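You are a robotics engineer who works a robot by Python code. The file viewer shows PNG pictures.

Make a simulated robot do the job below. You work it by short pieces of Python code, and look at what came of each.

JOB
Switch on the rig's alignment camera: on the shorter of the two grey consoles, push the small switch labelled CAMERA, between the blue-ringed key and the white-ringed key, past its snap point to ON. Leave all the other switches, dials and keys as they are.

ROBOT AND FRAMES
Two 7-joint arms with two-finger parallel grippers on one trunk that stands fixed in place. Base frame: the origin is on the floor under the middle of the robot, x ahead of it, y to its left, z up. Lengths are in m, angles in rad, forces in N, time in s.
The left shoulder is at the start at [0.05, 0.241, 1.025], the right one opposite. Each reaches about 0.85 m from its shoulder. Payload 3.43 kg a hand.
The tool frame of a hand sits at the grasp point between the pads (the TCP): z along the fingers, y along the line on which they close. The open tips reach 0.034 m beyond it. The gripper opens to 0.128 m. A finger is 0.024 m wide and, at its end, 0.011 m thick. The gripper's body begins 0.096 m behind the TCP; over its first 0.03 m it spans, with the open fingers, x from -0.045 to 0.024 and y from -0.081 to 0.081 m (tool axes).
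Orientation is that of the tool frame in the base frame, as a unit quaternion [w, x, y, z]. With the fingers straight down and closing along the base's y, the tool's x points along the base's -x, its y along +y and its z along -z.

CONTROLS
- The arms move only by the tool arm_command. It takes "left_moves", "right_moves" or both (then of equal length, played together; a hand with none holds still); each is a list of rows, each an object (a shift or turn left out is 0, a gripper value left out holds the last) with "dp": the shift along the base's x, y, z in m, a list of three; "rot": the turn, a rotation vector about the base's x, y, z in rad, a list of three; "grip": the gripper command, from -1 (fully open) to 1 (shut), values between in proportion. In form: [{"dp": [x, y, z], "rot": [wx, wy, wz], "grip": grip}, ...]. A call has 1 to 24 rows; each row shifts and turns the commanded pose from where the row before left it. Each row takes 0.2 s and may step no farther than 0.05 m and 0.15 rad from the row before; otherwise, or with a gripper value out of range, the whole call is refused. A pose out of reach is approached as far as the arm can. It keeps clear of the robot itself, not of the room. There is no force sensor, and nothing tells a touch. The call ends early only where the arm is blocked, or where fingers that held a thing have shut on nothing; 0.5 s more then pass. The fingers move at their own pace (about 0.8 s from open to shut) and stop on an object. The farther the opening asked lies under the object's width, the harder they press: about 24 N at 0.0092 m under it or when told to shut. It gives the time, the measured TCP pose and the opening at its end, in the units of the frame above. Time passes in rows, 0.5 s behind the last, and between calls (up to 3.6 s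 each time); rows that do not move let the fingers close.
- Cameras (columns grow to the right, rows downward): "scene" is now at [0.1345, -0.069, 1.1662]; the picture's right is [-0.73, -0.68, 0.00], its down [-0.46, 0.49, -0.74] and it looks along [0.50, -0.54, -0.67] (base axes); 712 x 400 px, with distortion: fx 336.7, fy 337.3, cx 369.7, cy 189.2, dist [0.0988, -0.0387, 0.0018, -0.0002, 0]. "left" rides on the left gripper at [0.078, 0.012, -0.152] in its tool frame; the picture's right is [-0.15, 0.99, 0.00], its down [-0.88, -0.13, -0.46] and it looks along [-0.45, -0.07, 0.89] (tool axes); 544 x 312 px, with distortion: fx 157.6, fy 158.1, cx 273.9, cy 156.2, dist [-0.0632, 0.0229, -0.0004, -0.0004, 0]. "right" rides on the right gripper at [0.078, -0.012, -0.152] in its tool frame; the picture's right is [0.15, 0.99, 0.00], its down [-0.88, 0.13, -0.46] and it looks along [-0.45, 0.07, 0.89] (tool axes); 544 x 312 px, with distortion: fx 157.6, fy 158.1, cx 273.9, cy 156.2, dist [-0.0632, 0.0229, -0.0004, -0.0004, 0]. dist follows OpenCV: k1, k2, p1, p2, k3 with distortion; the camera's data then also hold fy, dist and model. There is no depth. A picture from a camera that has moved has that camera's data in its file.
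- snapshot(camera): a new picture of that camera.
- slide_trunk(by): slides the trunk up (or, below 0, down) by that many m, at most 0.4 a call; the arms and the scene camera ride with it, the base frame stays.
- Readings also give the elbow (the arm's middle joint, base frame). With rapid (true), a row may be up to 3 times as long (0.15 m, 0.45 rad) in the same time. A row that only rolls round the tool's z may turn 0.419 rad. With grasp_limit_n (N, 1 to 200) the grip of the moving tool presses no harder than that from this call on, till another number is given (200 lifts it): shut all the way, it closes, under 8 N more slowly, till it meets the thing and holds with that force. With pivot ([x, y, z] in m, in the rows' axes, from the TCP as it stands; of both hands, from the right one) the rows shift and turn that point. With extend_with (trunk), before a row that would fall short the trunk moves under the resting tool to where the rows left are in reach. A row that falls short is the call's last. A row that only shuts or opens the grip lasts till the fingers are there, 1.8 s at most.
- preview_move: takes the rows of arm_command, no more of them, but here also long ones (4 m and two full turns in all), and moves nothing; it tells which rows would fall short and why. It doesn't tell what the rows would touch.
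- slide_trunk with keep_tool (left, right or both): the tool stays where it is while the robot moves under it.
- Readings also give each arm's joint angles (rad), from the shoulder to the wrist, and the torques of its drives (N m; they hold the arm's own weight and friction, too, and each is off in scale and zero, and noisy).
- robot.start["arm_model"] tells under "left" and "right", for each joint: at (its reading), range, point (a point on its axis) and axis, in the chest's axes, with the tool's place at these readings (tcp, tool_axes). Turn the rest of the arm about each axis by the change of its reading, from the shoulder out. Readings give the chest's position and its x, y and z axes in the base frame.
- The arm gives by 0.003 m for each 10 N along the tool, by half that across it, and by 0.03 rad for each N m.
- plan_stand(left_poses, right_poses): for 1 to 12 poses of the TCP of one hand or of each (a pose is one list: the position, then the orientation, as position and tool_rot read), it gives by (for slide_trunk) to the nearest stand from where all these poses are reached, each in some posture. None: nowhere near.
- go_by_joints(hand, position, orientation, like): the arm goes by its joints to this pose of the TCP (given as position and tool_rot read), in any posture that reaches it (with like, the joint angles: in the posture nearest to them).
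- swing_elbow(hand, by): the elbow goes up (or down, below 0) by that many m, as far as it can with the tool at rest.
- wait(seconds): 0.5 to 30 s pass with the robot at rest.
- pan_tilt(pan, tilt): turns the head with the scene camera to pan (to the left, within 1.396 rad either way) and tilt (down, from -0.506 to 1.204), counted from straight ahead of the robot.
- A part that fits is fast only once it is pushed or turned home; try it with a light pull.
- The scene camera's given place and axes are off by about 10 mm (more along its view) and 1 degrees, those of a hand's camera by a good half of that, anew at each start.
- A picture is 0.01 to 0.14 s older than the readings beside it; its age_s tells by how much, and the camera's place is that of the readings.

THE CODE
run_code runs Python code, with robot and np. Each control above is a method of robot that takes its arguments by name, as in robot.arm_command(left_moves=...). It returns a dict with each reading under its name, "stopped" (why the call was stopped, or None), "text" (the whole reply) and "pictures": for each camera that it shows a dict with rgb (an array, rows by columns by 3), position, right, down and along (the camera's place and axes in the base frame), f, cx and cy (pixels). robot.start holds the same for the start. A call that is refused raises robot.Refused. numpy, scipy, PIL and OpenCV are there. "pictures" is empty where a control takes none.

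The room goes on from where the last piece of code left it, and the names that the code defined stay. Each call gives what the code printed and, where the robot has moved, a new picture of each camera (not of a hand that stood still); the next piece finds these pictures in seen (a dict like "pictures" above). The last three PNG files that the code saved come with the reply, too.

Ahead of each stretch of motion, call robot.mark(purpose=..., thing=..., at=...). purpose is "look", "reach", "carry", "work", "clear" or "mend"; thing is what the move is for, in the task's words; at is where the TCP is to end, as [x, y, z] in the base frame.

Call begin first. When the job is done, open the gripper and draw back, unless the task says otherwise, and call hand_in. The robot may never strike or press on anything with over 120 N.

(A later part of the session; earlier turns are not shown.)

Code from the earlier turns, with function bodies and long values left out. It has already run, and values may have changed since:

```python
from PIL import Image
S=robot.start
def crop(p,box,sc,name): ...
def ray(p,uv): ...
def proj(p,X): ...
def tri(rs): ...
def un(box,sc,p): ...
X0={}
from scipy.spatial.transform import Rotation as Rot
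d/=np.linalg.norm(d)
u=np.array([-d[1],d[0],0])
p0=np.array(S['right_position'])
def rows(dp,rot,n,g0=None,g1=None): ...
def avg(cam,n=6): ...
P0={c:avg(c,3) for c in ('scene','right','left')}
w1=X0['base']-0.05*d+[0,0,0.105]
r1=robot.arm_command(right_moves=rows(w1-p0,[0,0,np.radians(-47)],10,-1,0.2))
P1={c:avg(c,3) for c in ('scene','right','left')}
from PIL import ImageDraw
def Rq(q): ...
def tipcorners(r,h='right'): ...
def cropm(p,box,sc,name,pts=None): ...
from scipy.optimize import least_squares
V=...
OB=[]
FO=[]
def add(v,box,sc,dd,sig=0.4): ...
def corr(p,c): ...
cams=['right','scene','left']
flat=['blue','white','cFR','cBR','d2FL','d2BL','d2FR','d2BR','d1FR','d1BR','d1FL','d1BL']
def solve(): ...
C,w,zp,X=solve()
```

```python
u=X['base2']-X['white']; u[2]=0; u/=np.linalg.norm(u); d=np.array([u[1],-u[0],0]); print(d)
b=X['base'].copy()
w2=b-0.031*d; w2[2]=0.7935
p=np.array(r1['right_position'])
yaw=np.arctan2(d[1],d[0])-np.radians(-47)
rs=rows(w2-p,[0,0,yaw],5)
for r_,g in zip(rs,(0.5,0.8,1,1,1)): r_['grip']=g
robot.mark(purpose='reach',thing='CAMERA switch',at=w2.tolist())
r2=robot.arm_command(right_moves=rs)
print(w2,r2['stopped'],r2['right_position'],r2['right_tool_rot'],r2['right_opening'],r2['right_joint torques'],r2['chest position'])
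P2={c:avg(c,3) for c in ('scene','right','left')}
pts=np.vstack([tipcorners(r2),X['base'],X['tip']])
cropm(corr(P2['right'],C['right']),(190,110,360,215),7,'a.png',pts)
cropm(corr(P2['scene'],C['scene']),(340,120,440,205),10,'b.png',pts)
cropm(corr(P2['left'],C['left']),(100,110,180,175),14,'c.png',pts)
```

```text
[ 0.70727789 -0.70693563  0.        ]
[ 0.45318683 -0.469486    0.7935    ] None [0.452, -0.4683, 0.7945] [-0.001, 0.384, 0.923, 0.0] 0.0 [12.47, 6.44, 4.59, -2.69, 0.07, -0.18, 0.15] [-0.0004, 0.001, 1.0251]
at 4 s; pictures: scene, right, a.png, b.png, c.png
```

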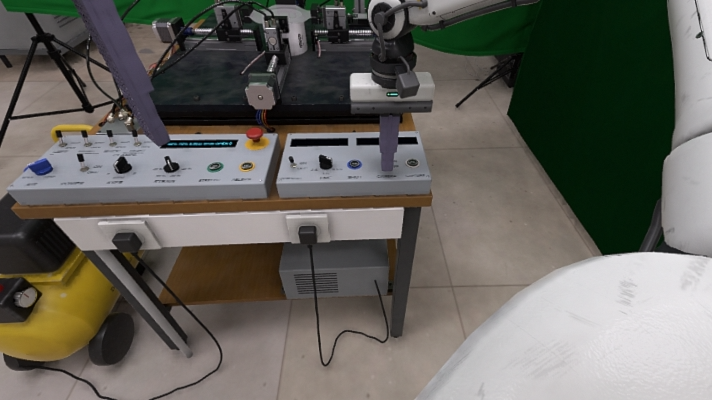

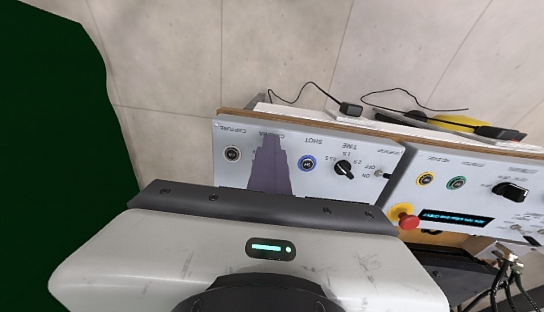

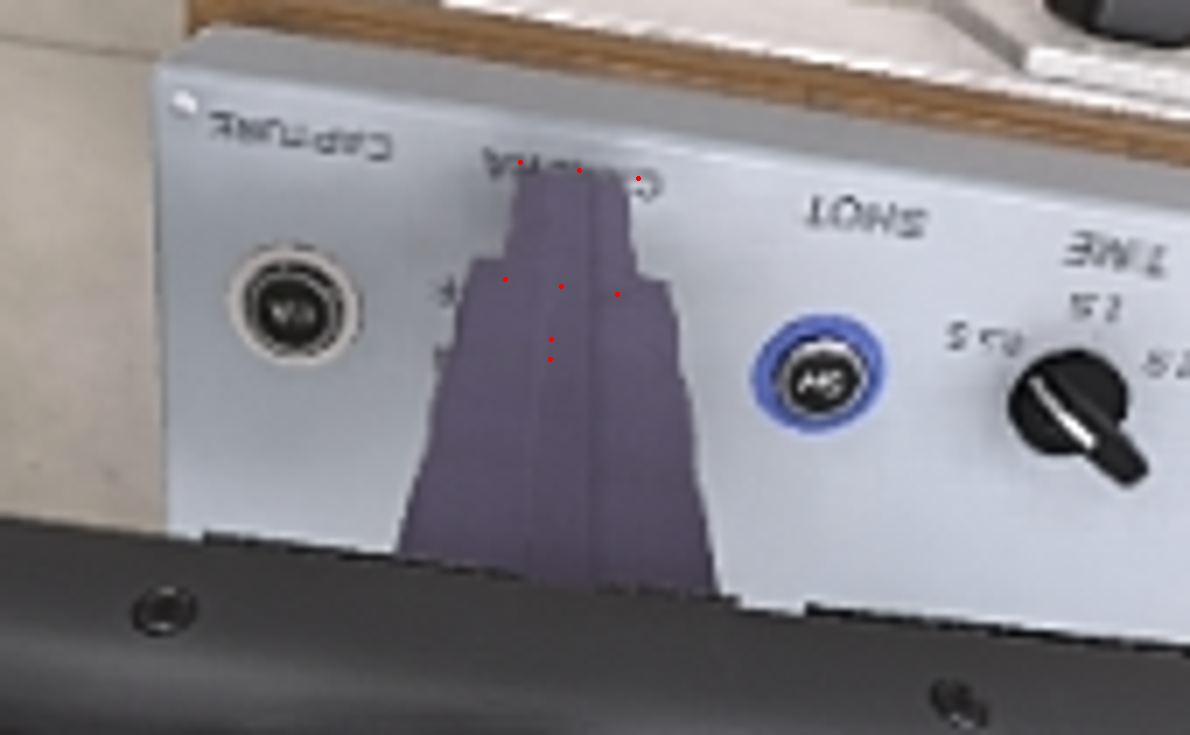

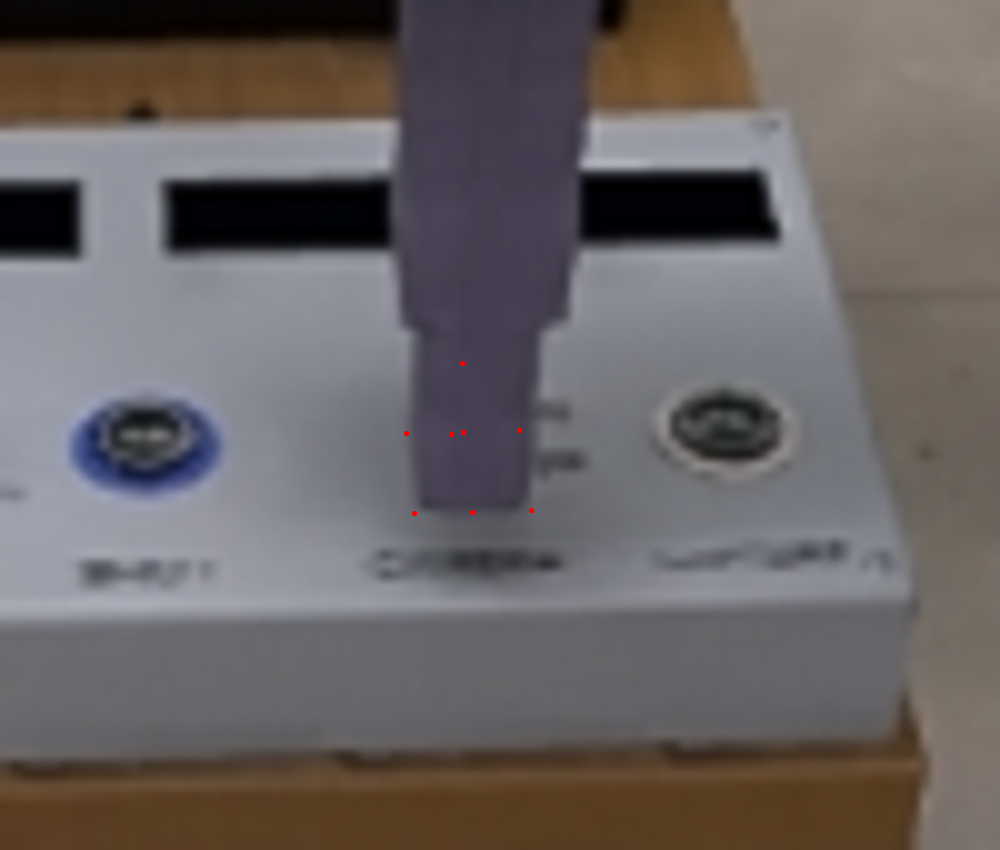

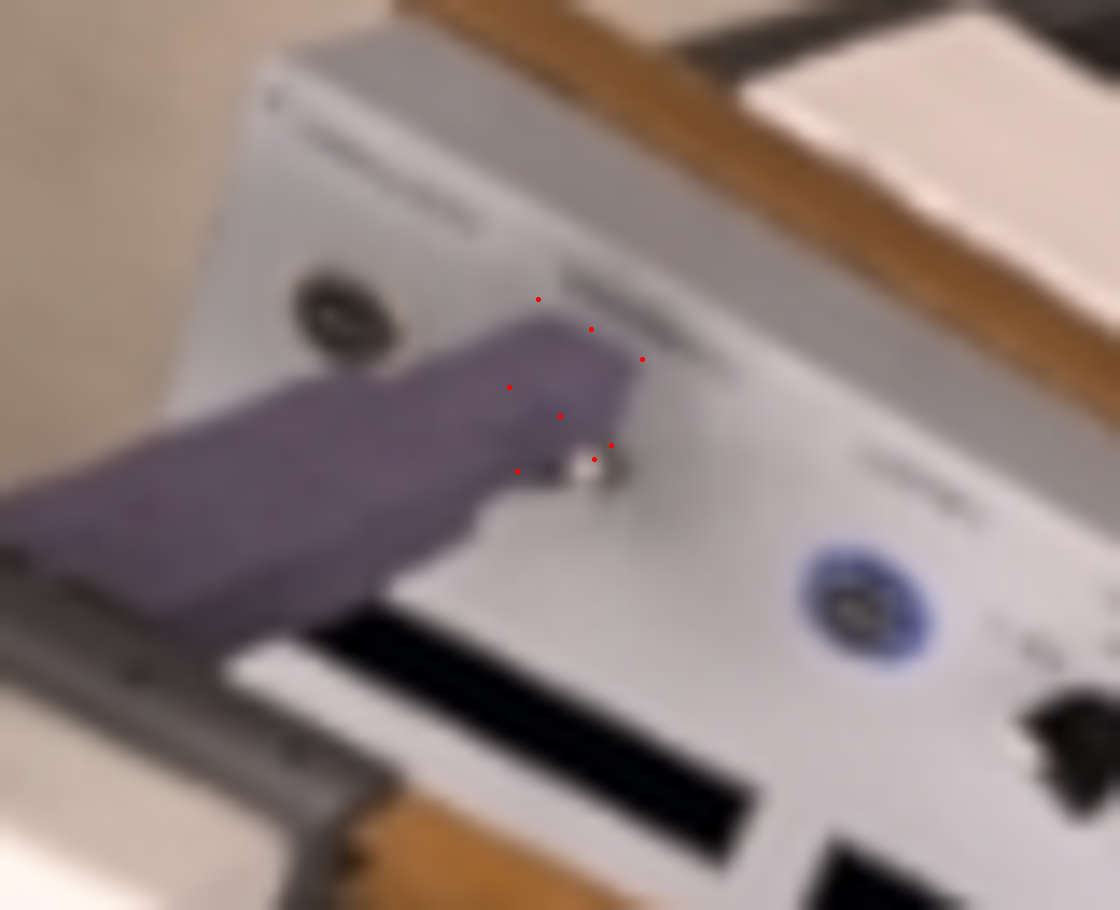

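```python
V['r2']=(P2['right'],'right',r2); V['s2']=(P2['scene'],'scene',r2)
add('r2',(190,110),7,{'white':(294,304),'blue':(819,373),'cFR':(155,65),'d2FR':(203,532),'d2FL':(738,596),'d1FR':(806,604),(1,1):(575,171)},0.3)
add('s2',(340,120),10,{(1,1):(472,511)})
C,w,zp,X=solve()
b=X['base']; p=np.array(r2['right_position']); print((p-b)@d,(p-b)@u,p[2]-0.034-zp)
```

```text
rms 0.5299909533479842 max 1.9255942973801865 w 0.011309619996020417 zp 0.7397092098403439 0.0012496450613126984
right [ 0.0052  0.0029 -0.0092  0.002  -0.0016 -0.0022]
scene [ 0.0011 -0.0087  0.006  -0.013   0.013   0.0029]
left [-0.0012  0.0019 -0.0004  0.0014 -0.0051 -0.0007]
base [ 0.4749 -0.4915  0.7432] d,u [0. 0.] [0.9 1.  1.7]
base2 [ 0.6053 -0.3635  0.7416] d,u [  1.7 182.7] [1.9 0.9 1.9]
blue [ 0.5196 -0.4495  0.7398] d,u [ 1.9 61.3] [0.9 0.7 1.3]
cBR [ 0.4981 -0.6363  0.7397] d,u [118.7 -86. ] [1.3 2.  1.5]
cFR [ 0.3812 -0.5185  0.7392] d,u [-47.2 -85.3] [0.4 0.8 1.3]
d1BL [ 0.6835 -0.4195  0.7396] d,u [ 96.6 198.4] [1.9 1.2 1.4]
d1BR [ 0.5953 -0.5065  0.7397] d,u [95.8 74.5] [1.6 1.6 1.5]
d1FL [ 0.6636 -0.3995  0.7396] d,u [ 68.4 198.5] [1.8 1.1 1.4]
d1FR [ 0.5759 -0.4871  0.7394] d,u [68.3 74.4] [1.2 0.9 1.4]
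d2BL [ 0.5827 -0.5191  0.7399] d,u [95.7 56.7] [1.2 1.2 1.4]
d2BR [ 0.4876 -0.6128  0.7398] d,u [ 94.7 -76.8] [1.3 1.9 1.5]
d2FL [ 0.5629 -0.4997  0.7398] d,u [68.  56.4] [1.1 0.9 1.4]
d2FR [ 0.4681 -0.5939  0.7396] d,u [ 67.5 -77.2] [0.8 1.4 1.5]
tip [ 0.4687 -0.4859  0.7674] d,u [-8.4 -0.5] [0.8 0.9 1.5]
white [ 0.4364 -0.532   0.7405] d,u [  1.4 -55.9] [0.6 0.9 1.4]
-0.03262212497401351 0.00021660667712592891 0.020790790159656014
at 4 s; pictures: none, as the robot has not moved
```

```python
w3=p+0.022*d
robot.mark(purpose='work',thing='CAMERA switch',at=w3.tolist())
r3=robot.arm_command(right_moves=rows(w3-p,[0,0,0],5))
p3=np.array(r3['right_position'])
print(r3['stopped'],p3,(p3-b)@d,(p3-b)@u,r3['right_tool_rot'],r3['right_opening'],r3['right_joint torques'])
P3={c:avg(c,3) for c in ('scene','right','left')}
tipon=X['tip']+2*0.0084*d
pts=np.vstack([X['base'],tipon])
cropm(corr(P3['scene'],C['scene']),(340,120,440,205),10,'b.png',pts)
cropm(corr(P3['left'],C['left']),(100,110,180,175),14,'c.png',pts)
```

```text
None [ 0.4691 -0.4839  0.7937] -0.009499477212866378 0.001271670899776665 [-0.001, 0.384, 0.923, 0.001] 0.0 [13.0, 5.96, 4.28, -2.98, 0.08, -0.18, 0.11]
at 5 s; pictures: scene, right, b.png, c.png
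```

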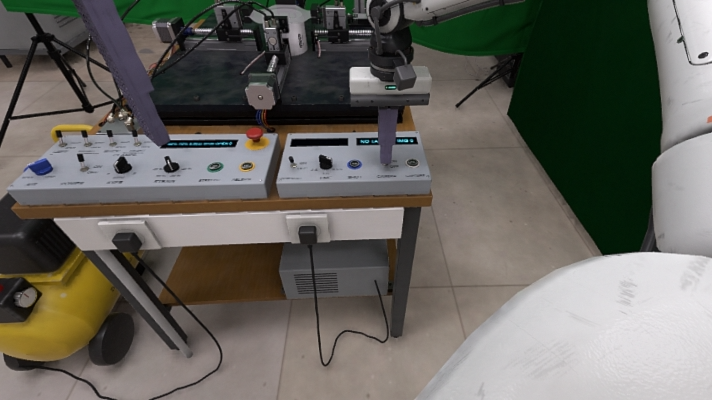

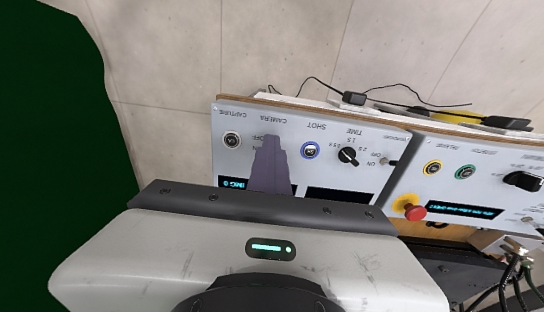

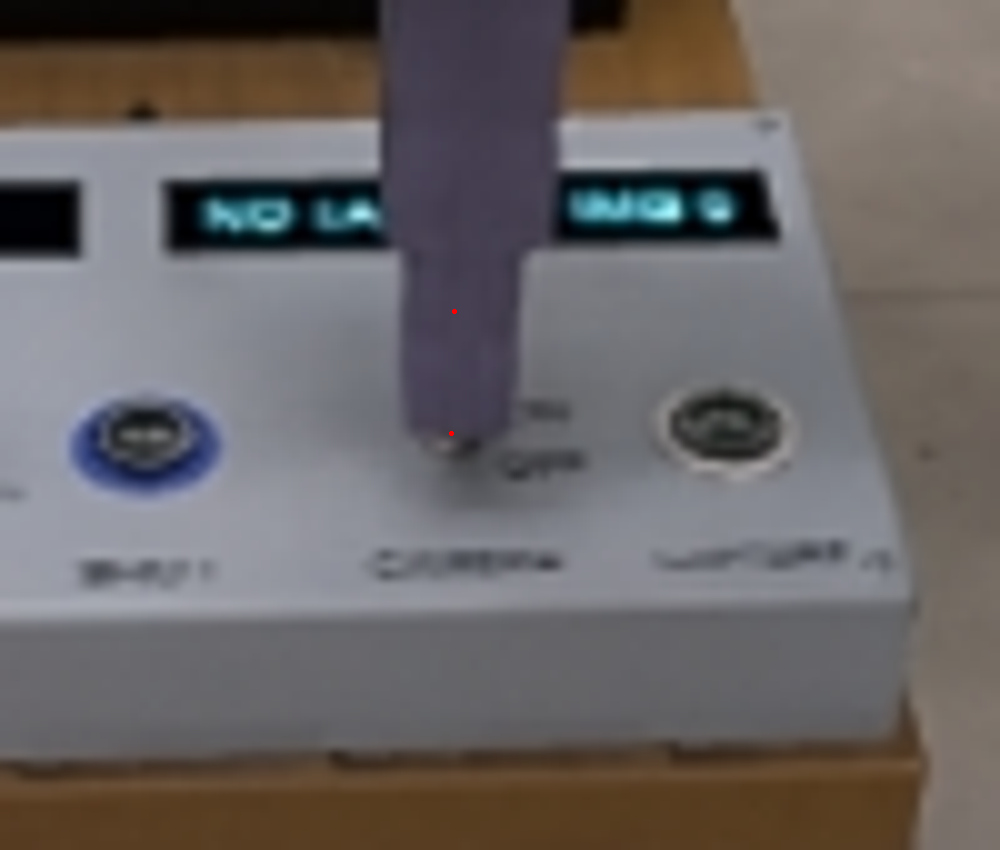

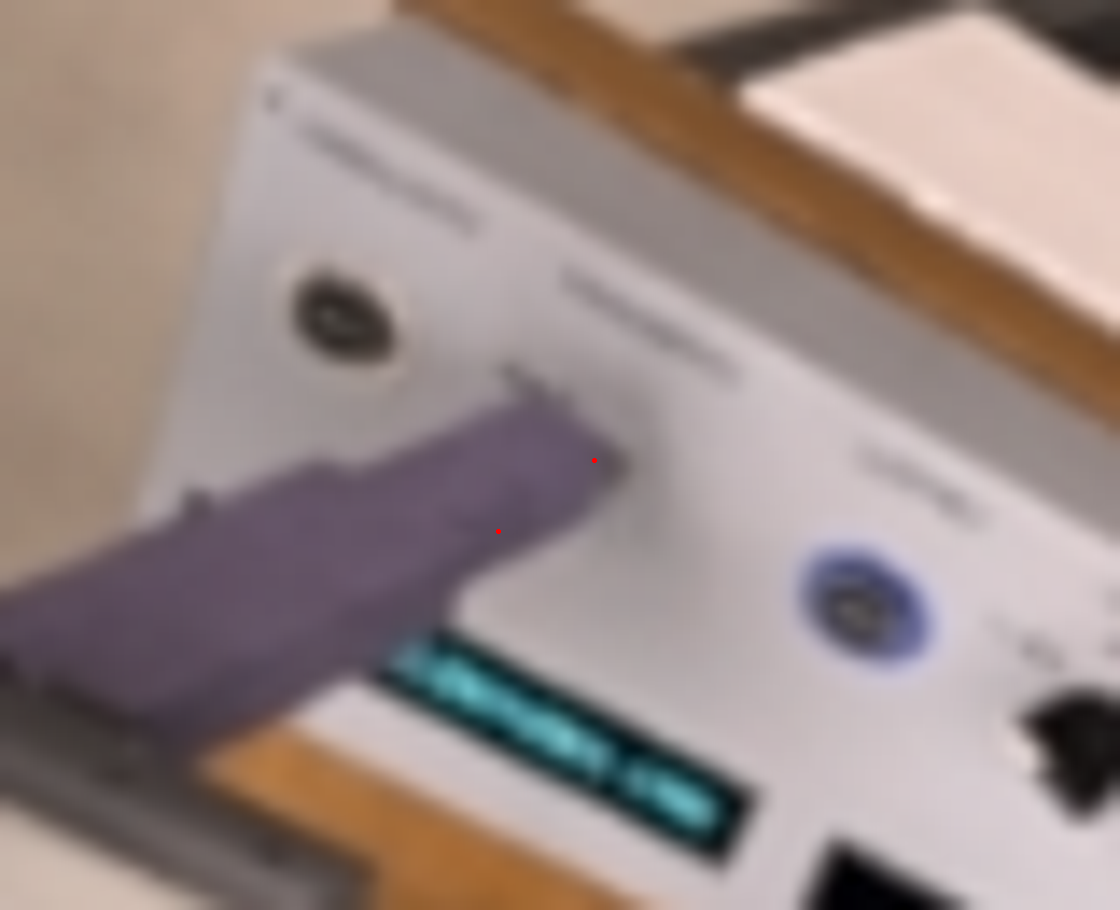

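```python
dp=-0.07*d+np.array([0,0,0.12])
rs=rows(dp,[0,0,0],7)
for r_,g in zip(rs,(1,1,0.6,0,-0.6,-1,-1)): r_['grip']=g
robot.mark(purpose='clear',thing='CAMERA switch',at=(p3+dp).tolist())
r4=robot.arm_command(right_moves=rs)
print(r4['stopped'],r4['right_position'],r4['right_opening'])
P4={c:avg(c,3) for c in ('scene','right','left')}
pts=np.vstack([X['tip'],tipon])
a=Image.fromarray(np.vstack([P0['scene']['rgb'][115:210,0:440],P4['scene']['rgb'][115:210,0:440]])); a.resize((1760,760),Image.BICUBIC).save('a.png')
cropm(corr(P4['scene'],C['scene']),(340,120,440,205),10,'b.png',pts)
cropm(corr(P4['right'],C['right']),(210,110,350,205),9,'c.png',pts)
```

```text
None [0.4207, -0.4324, 0.9136] 0.1277
at 7 s; pictures: scene, right, a.png, b.png, c.png
```

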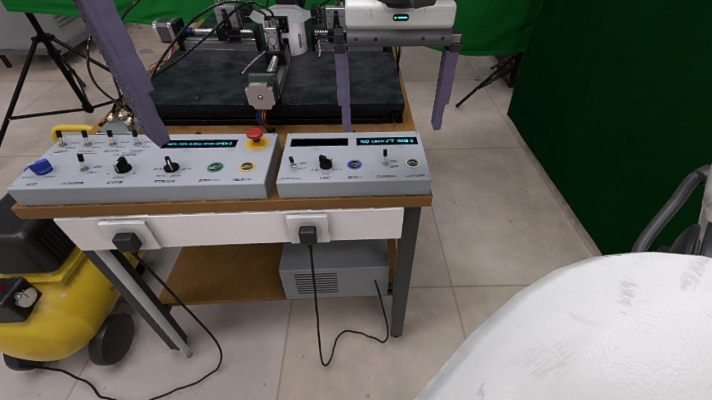

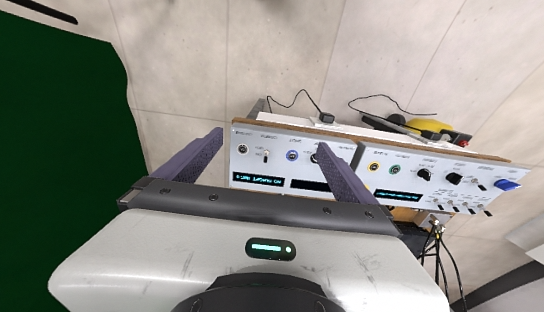

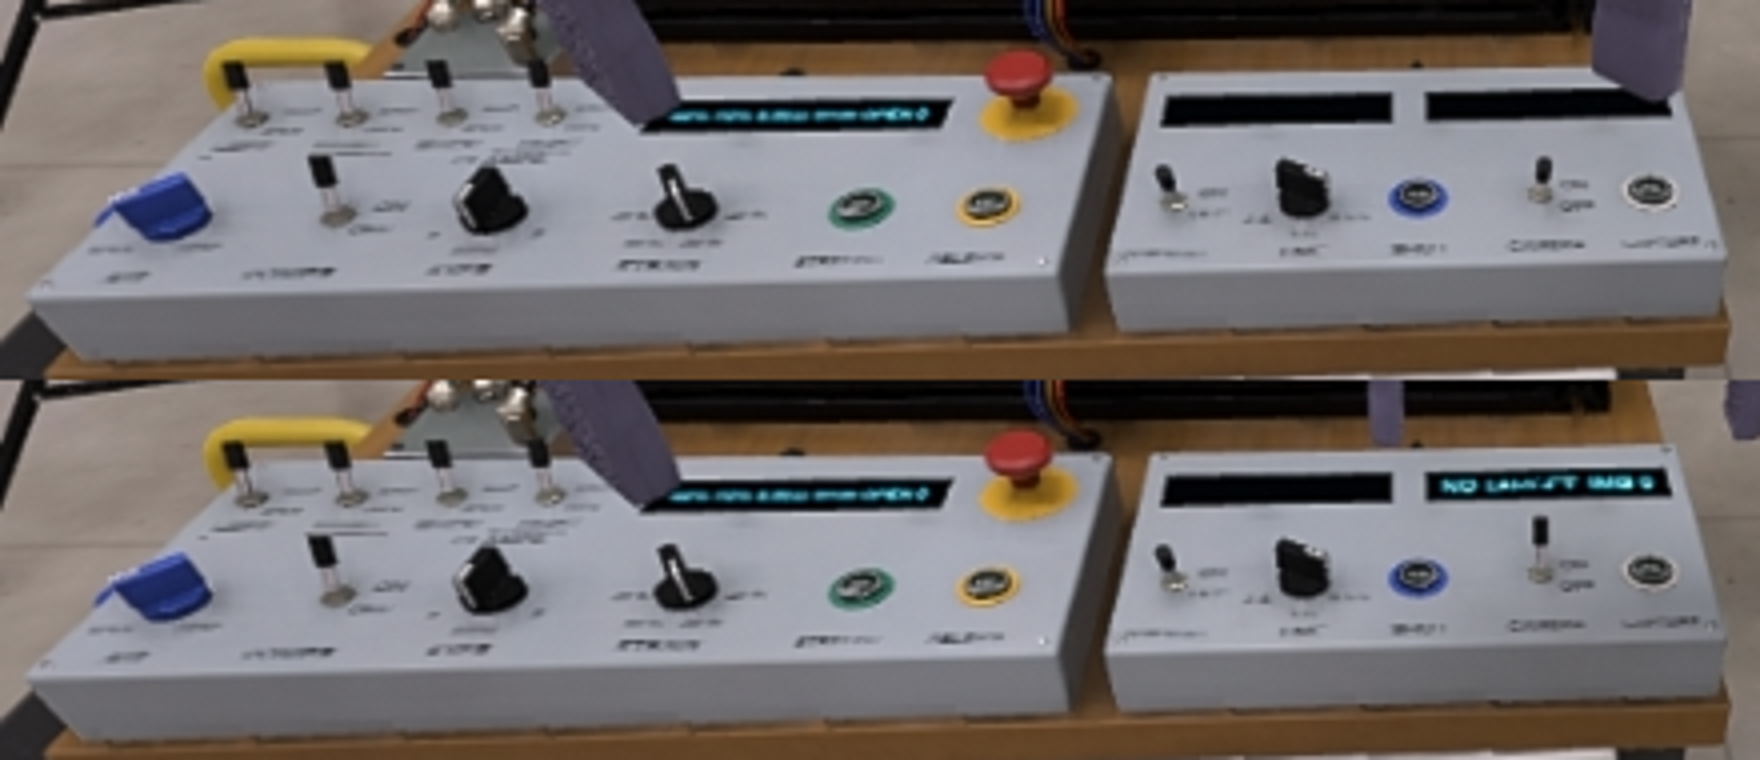

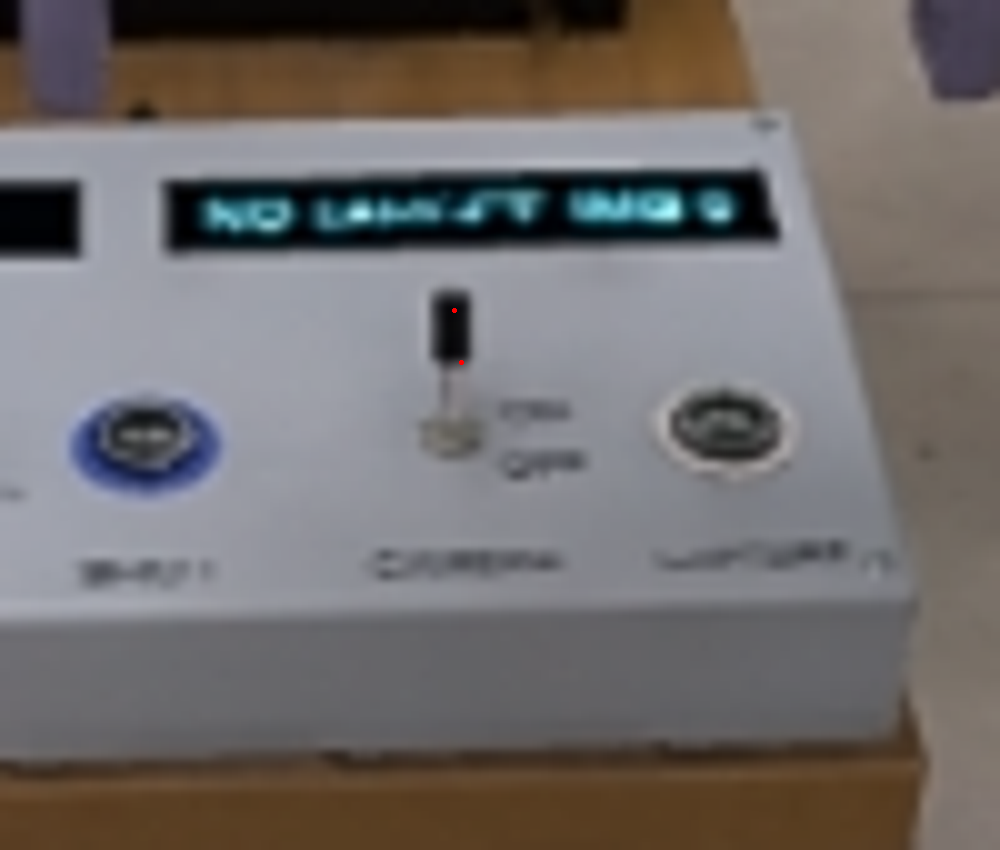

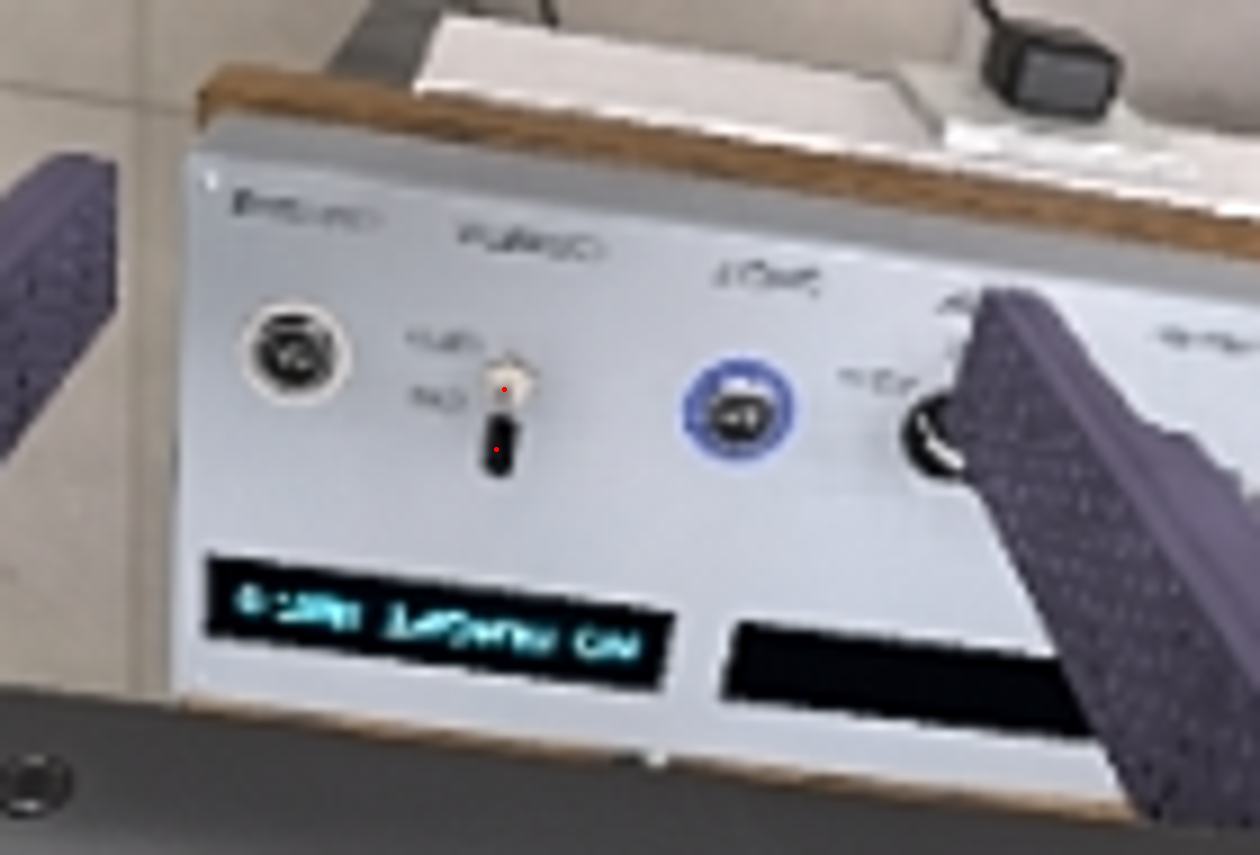

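Request:
hand_in()

```text
Handed in.
```

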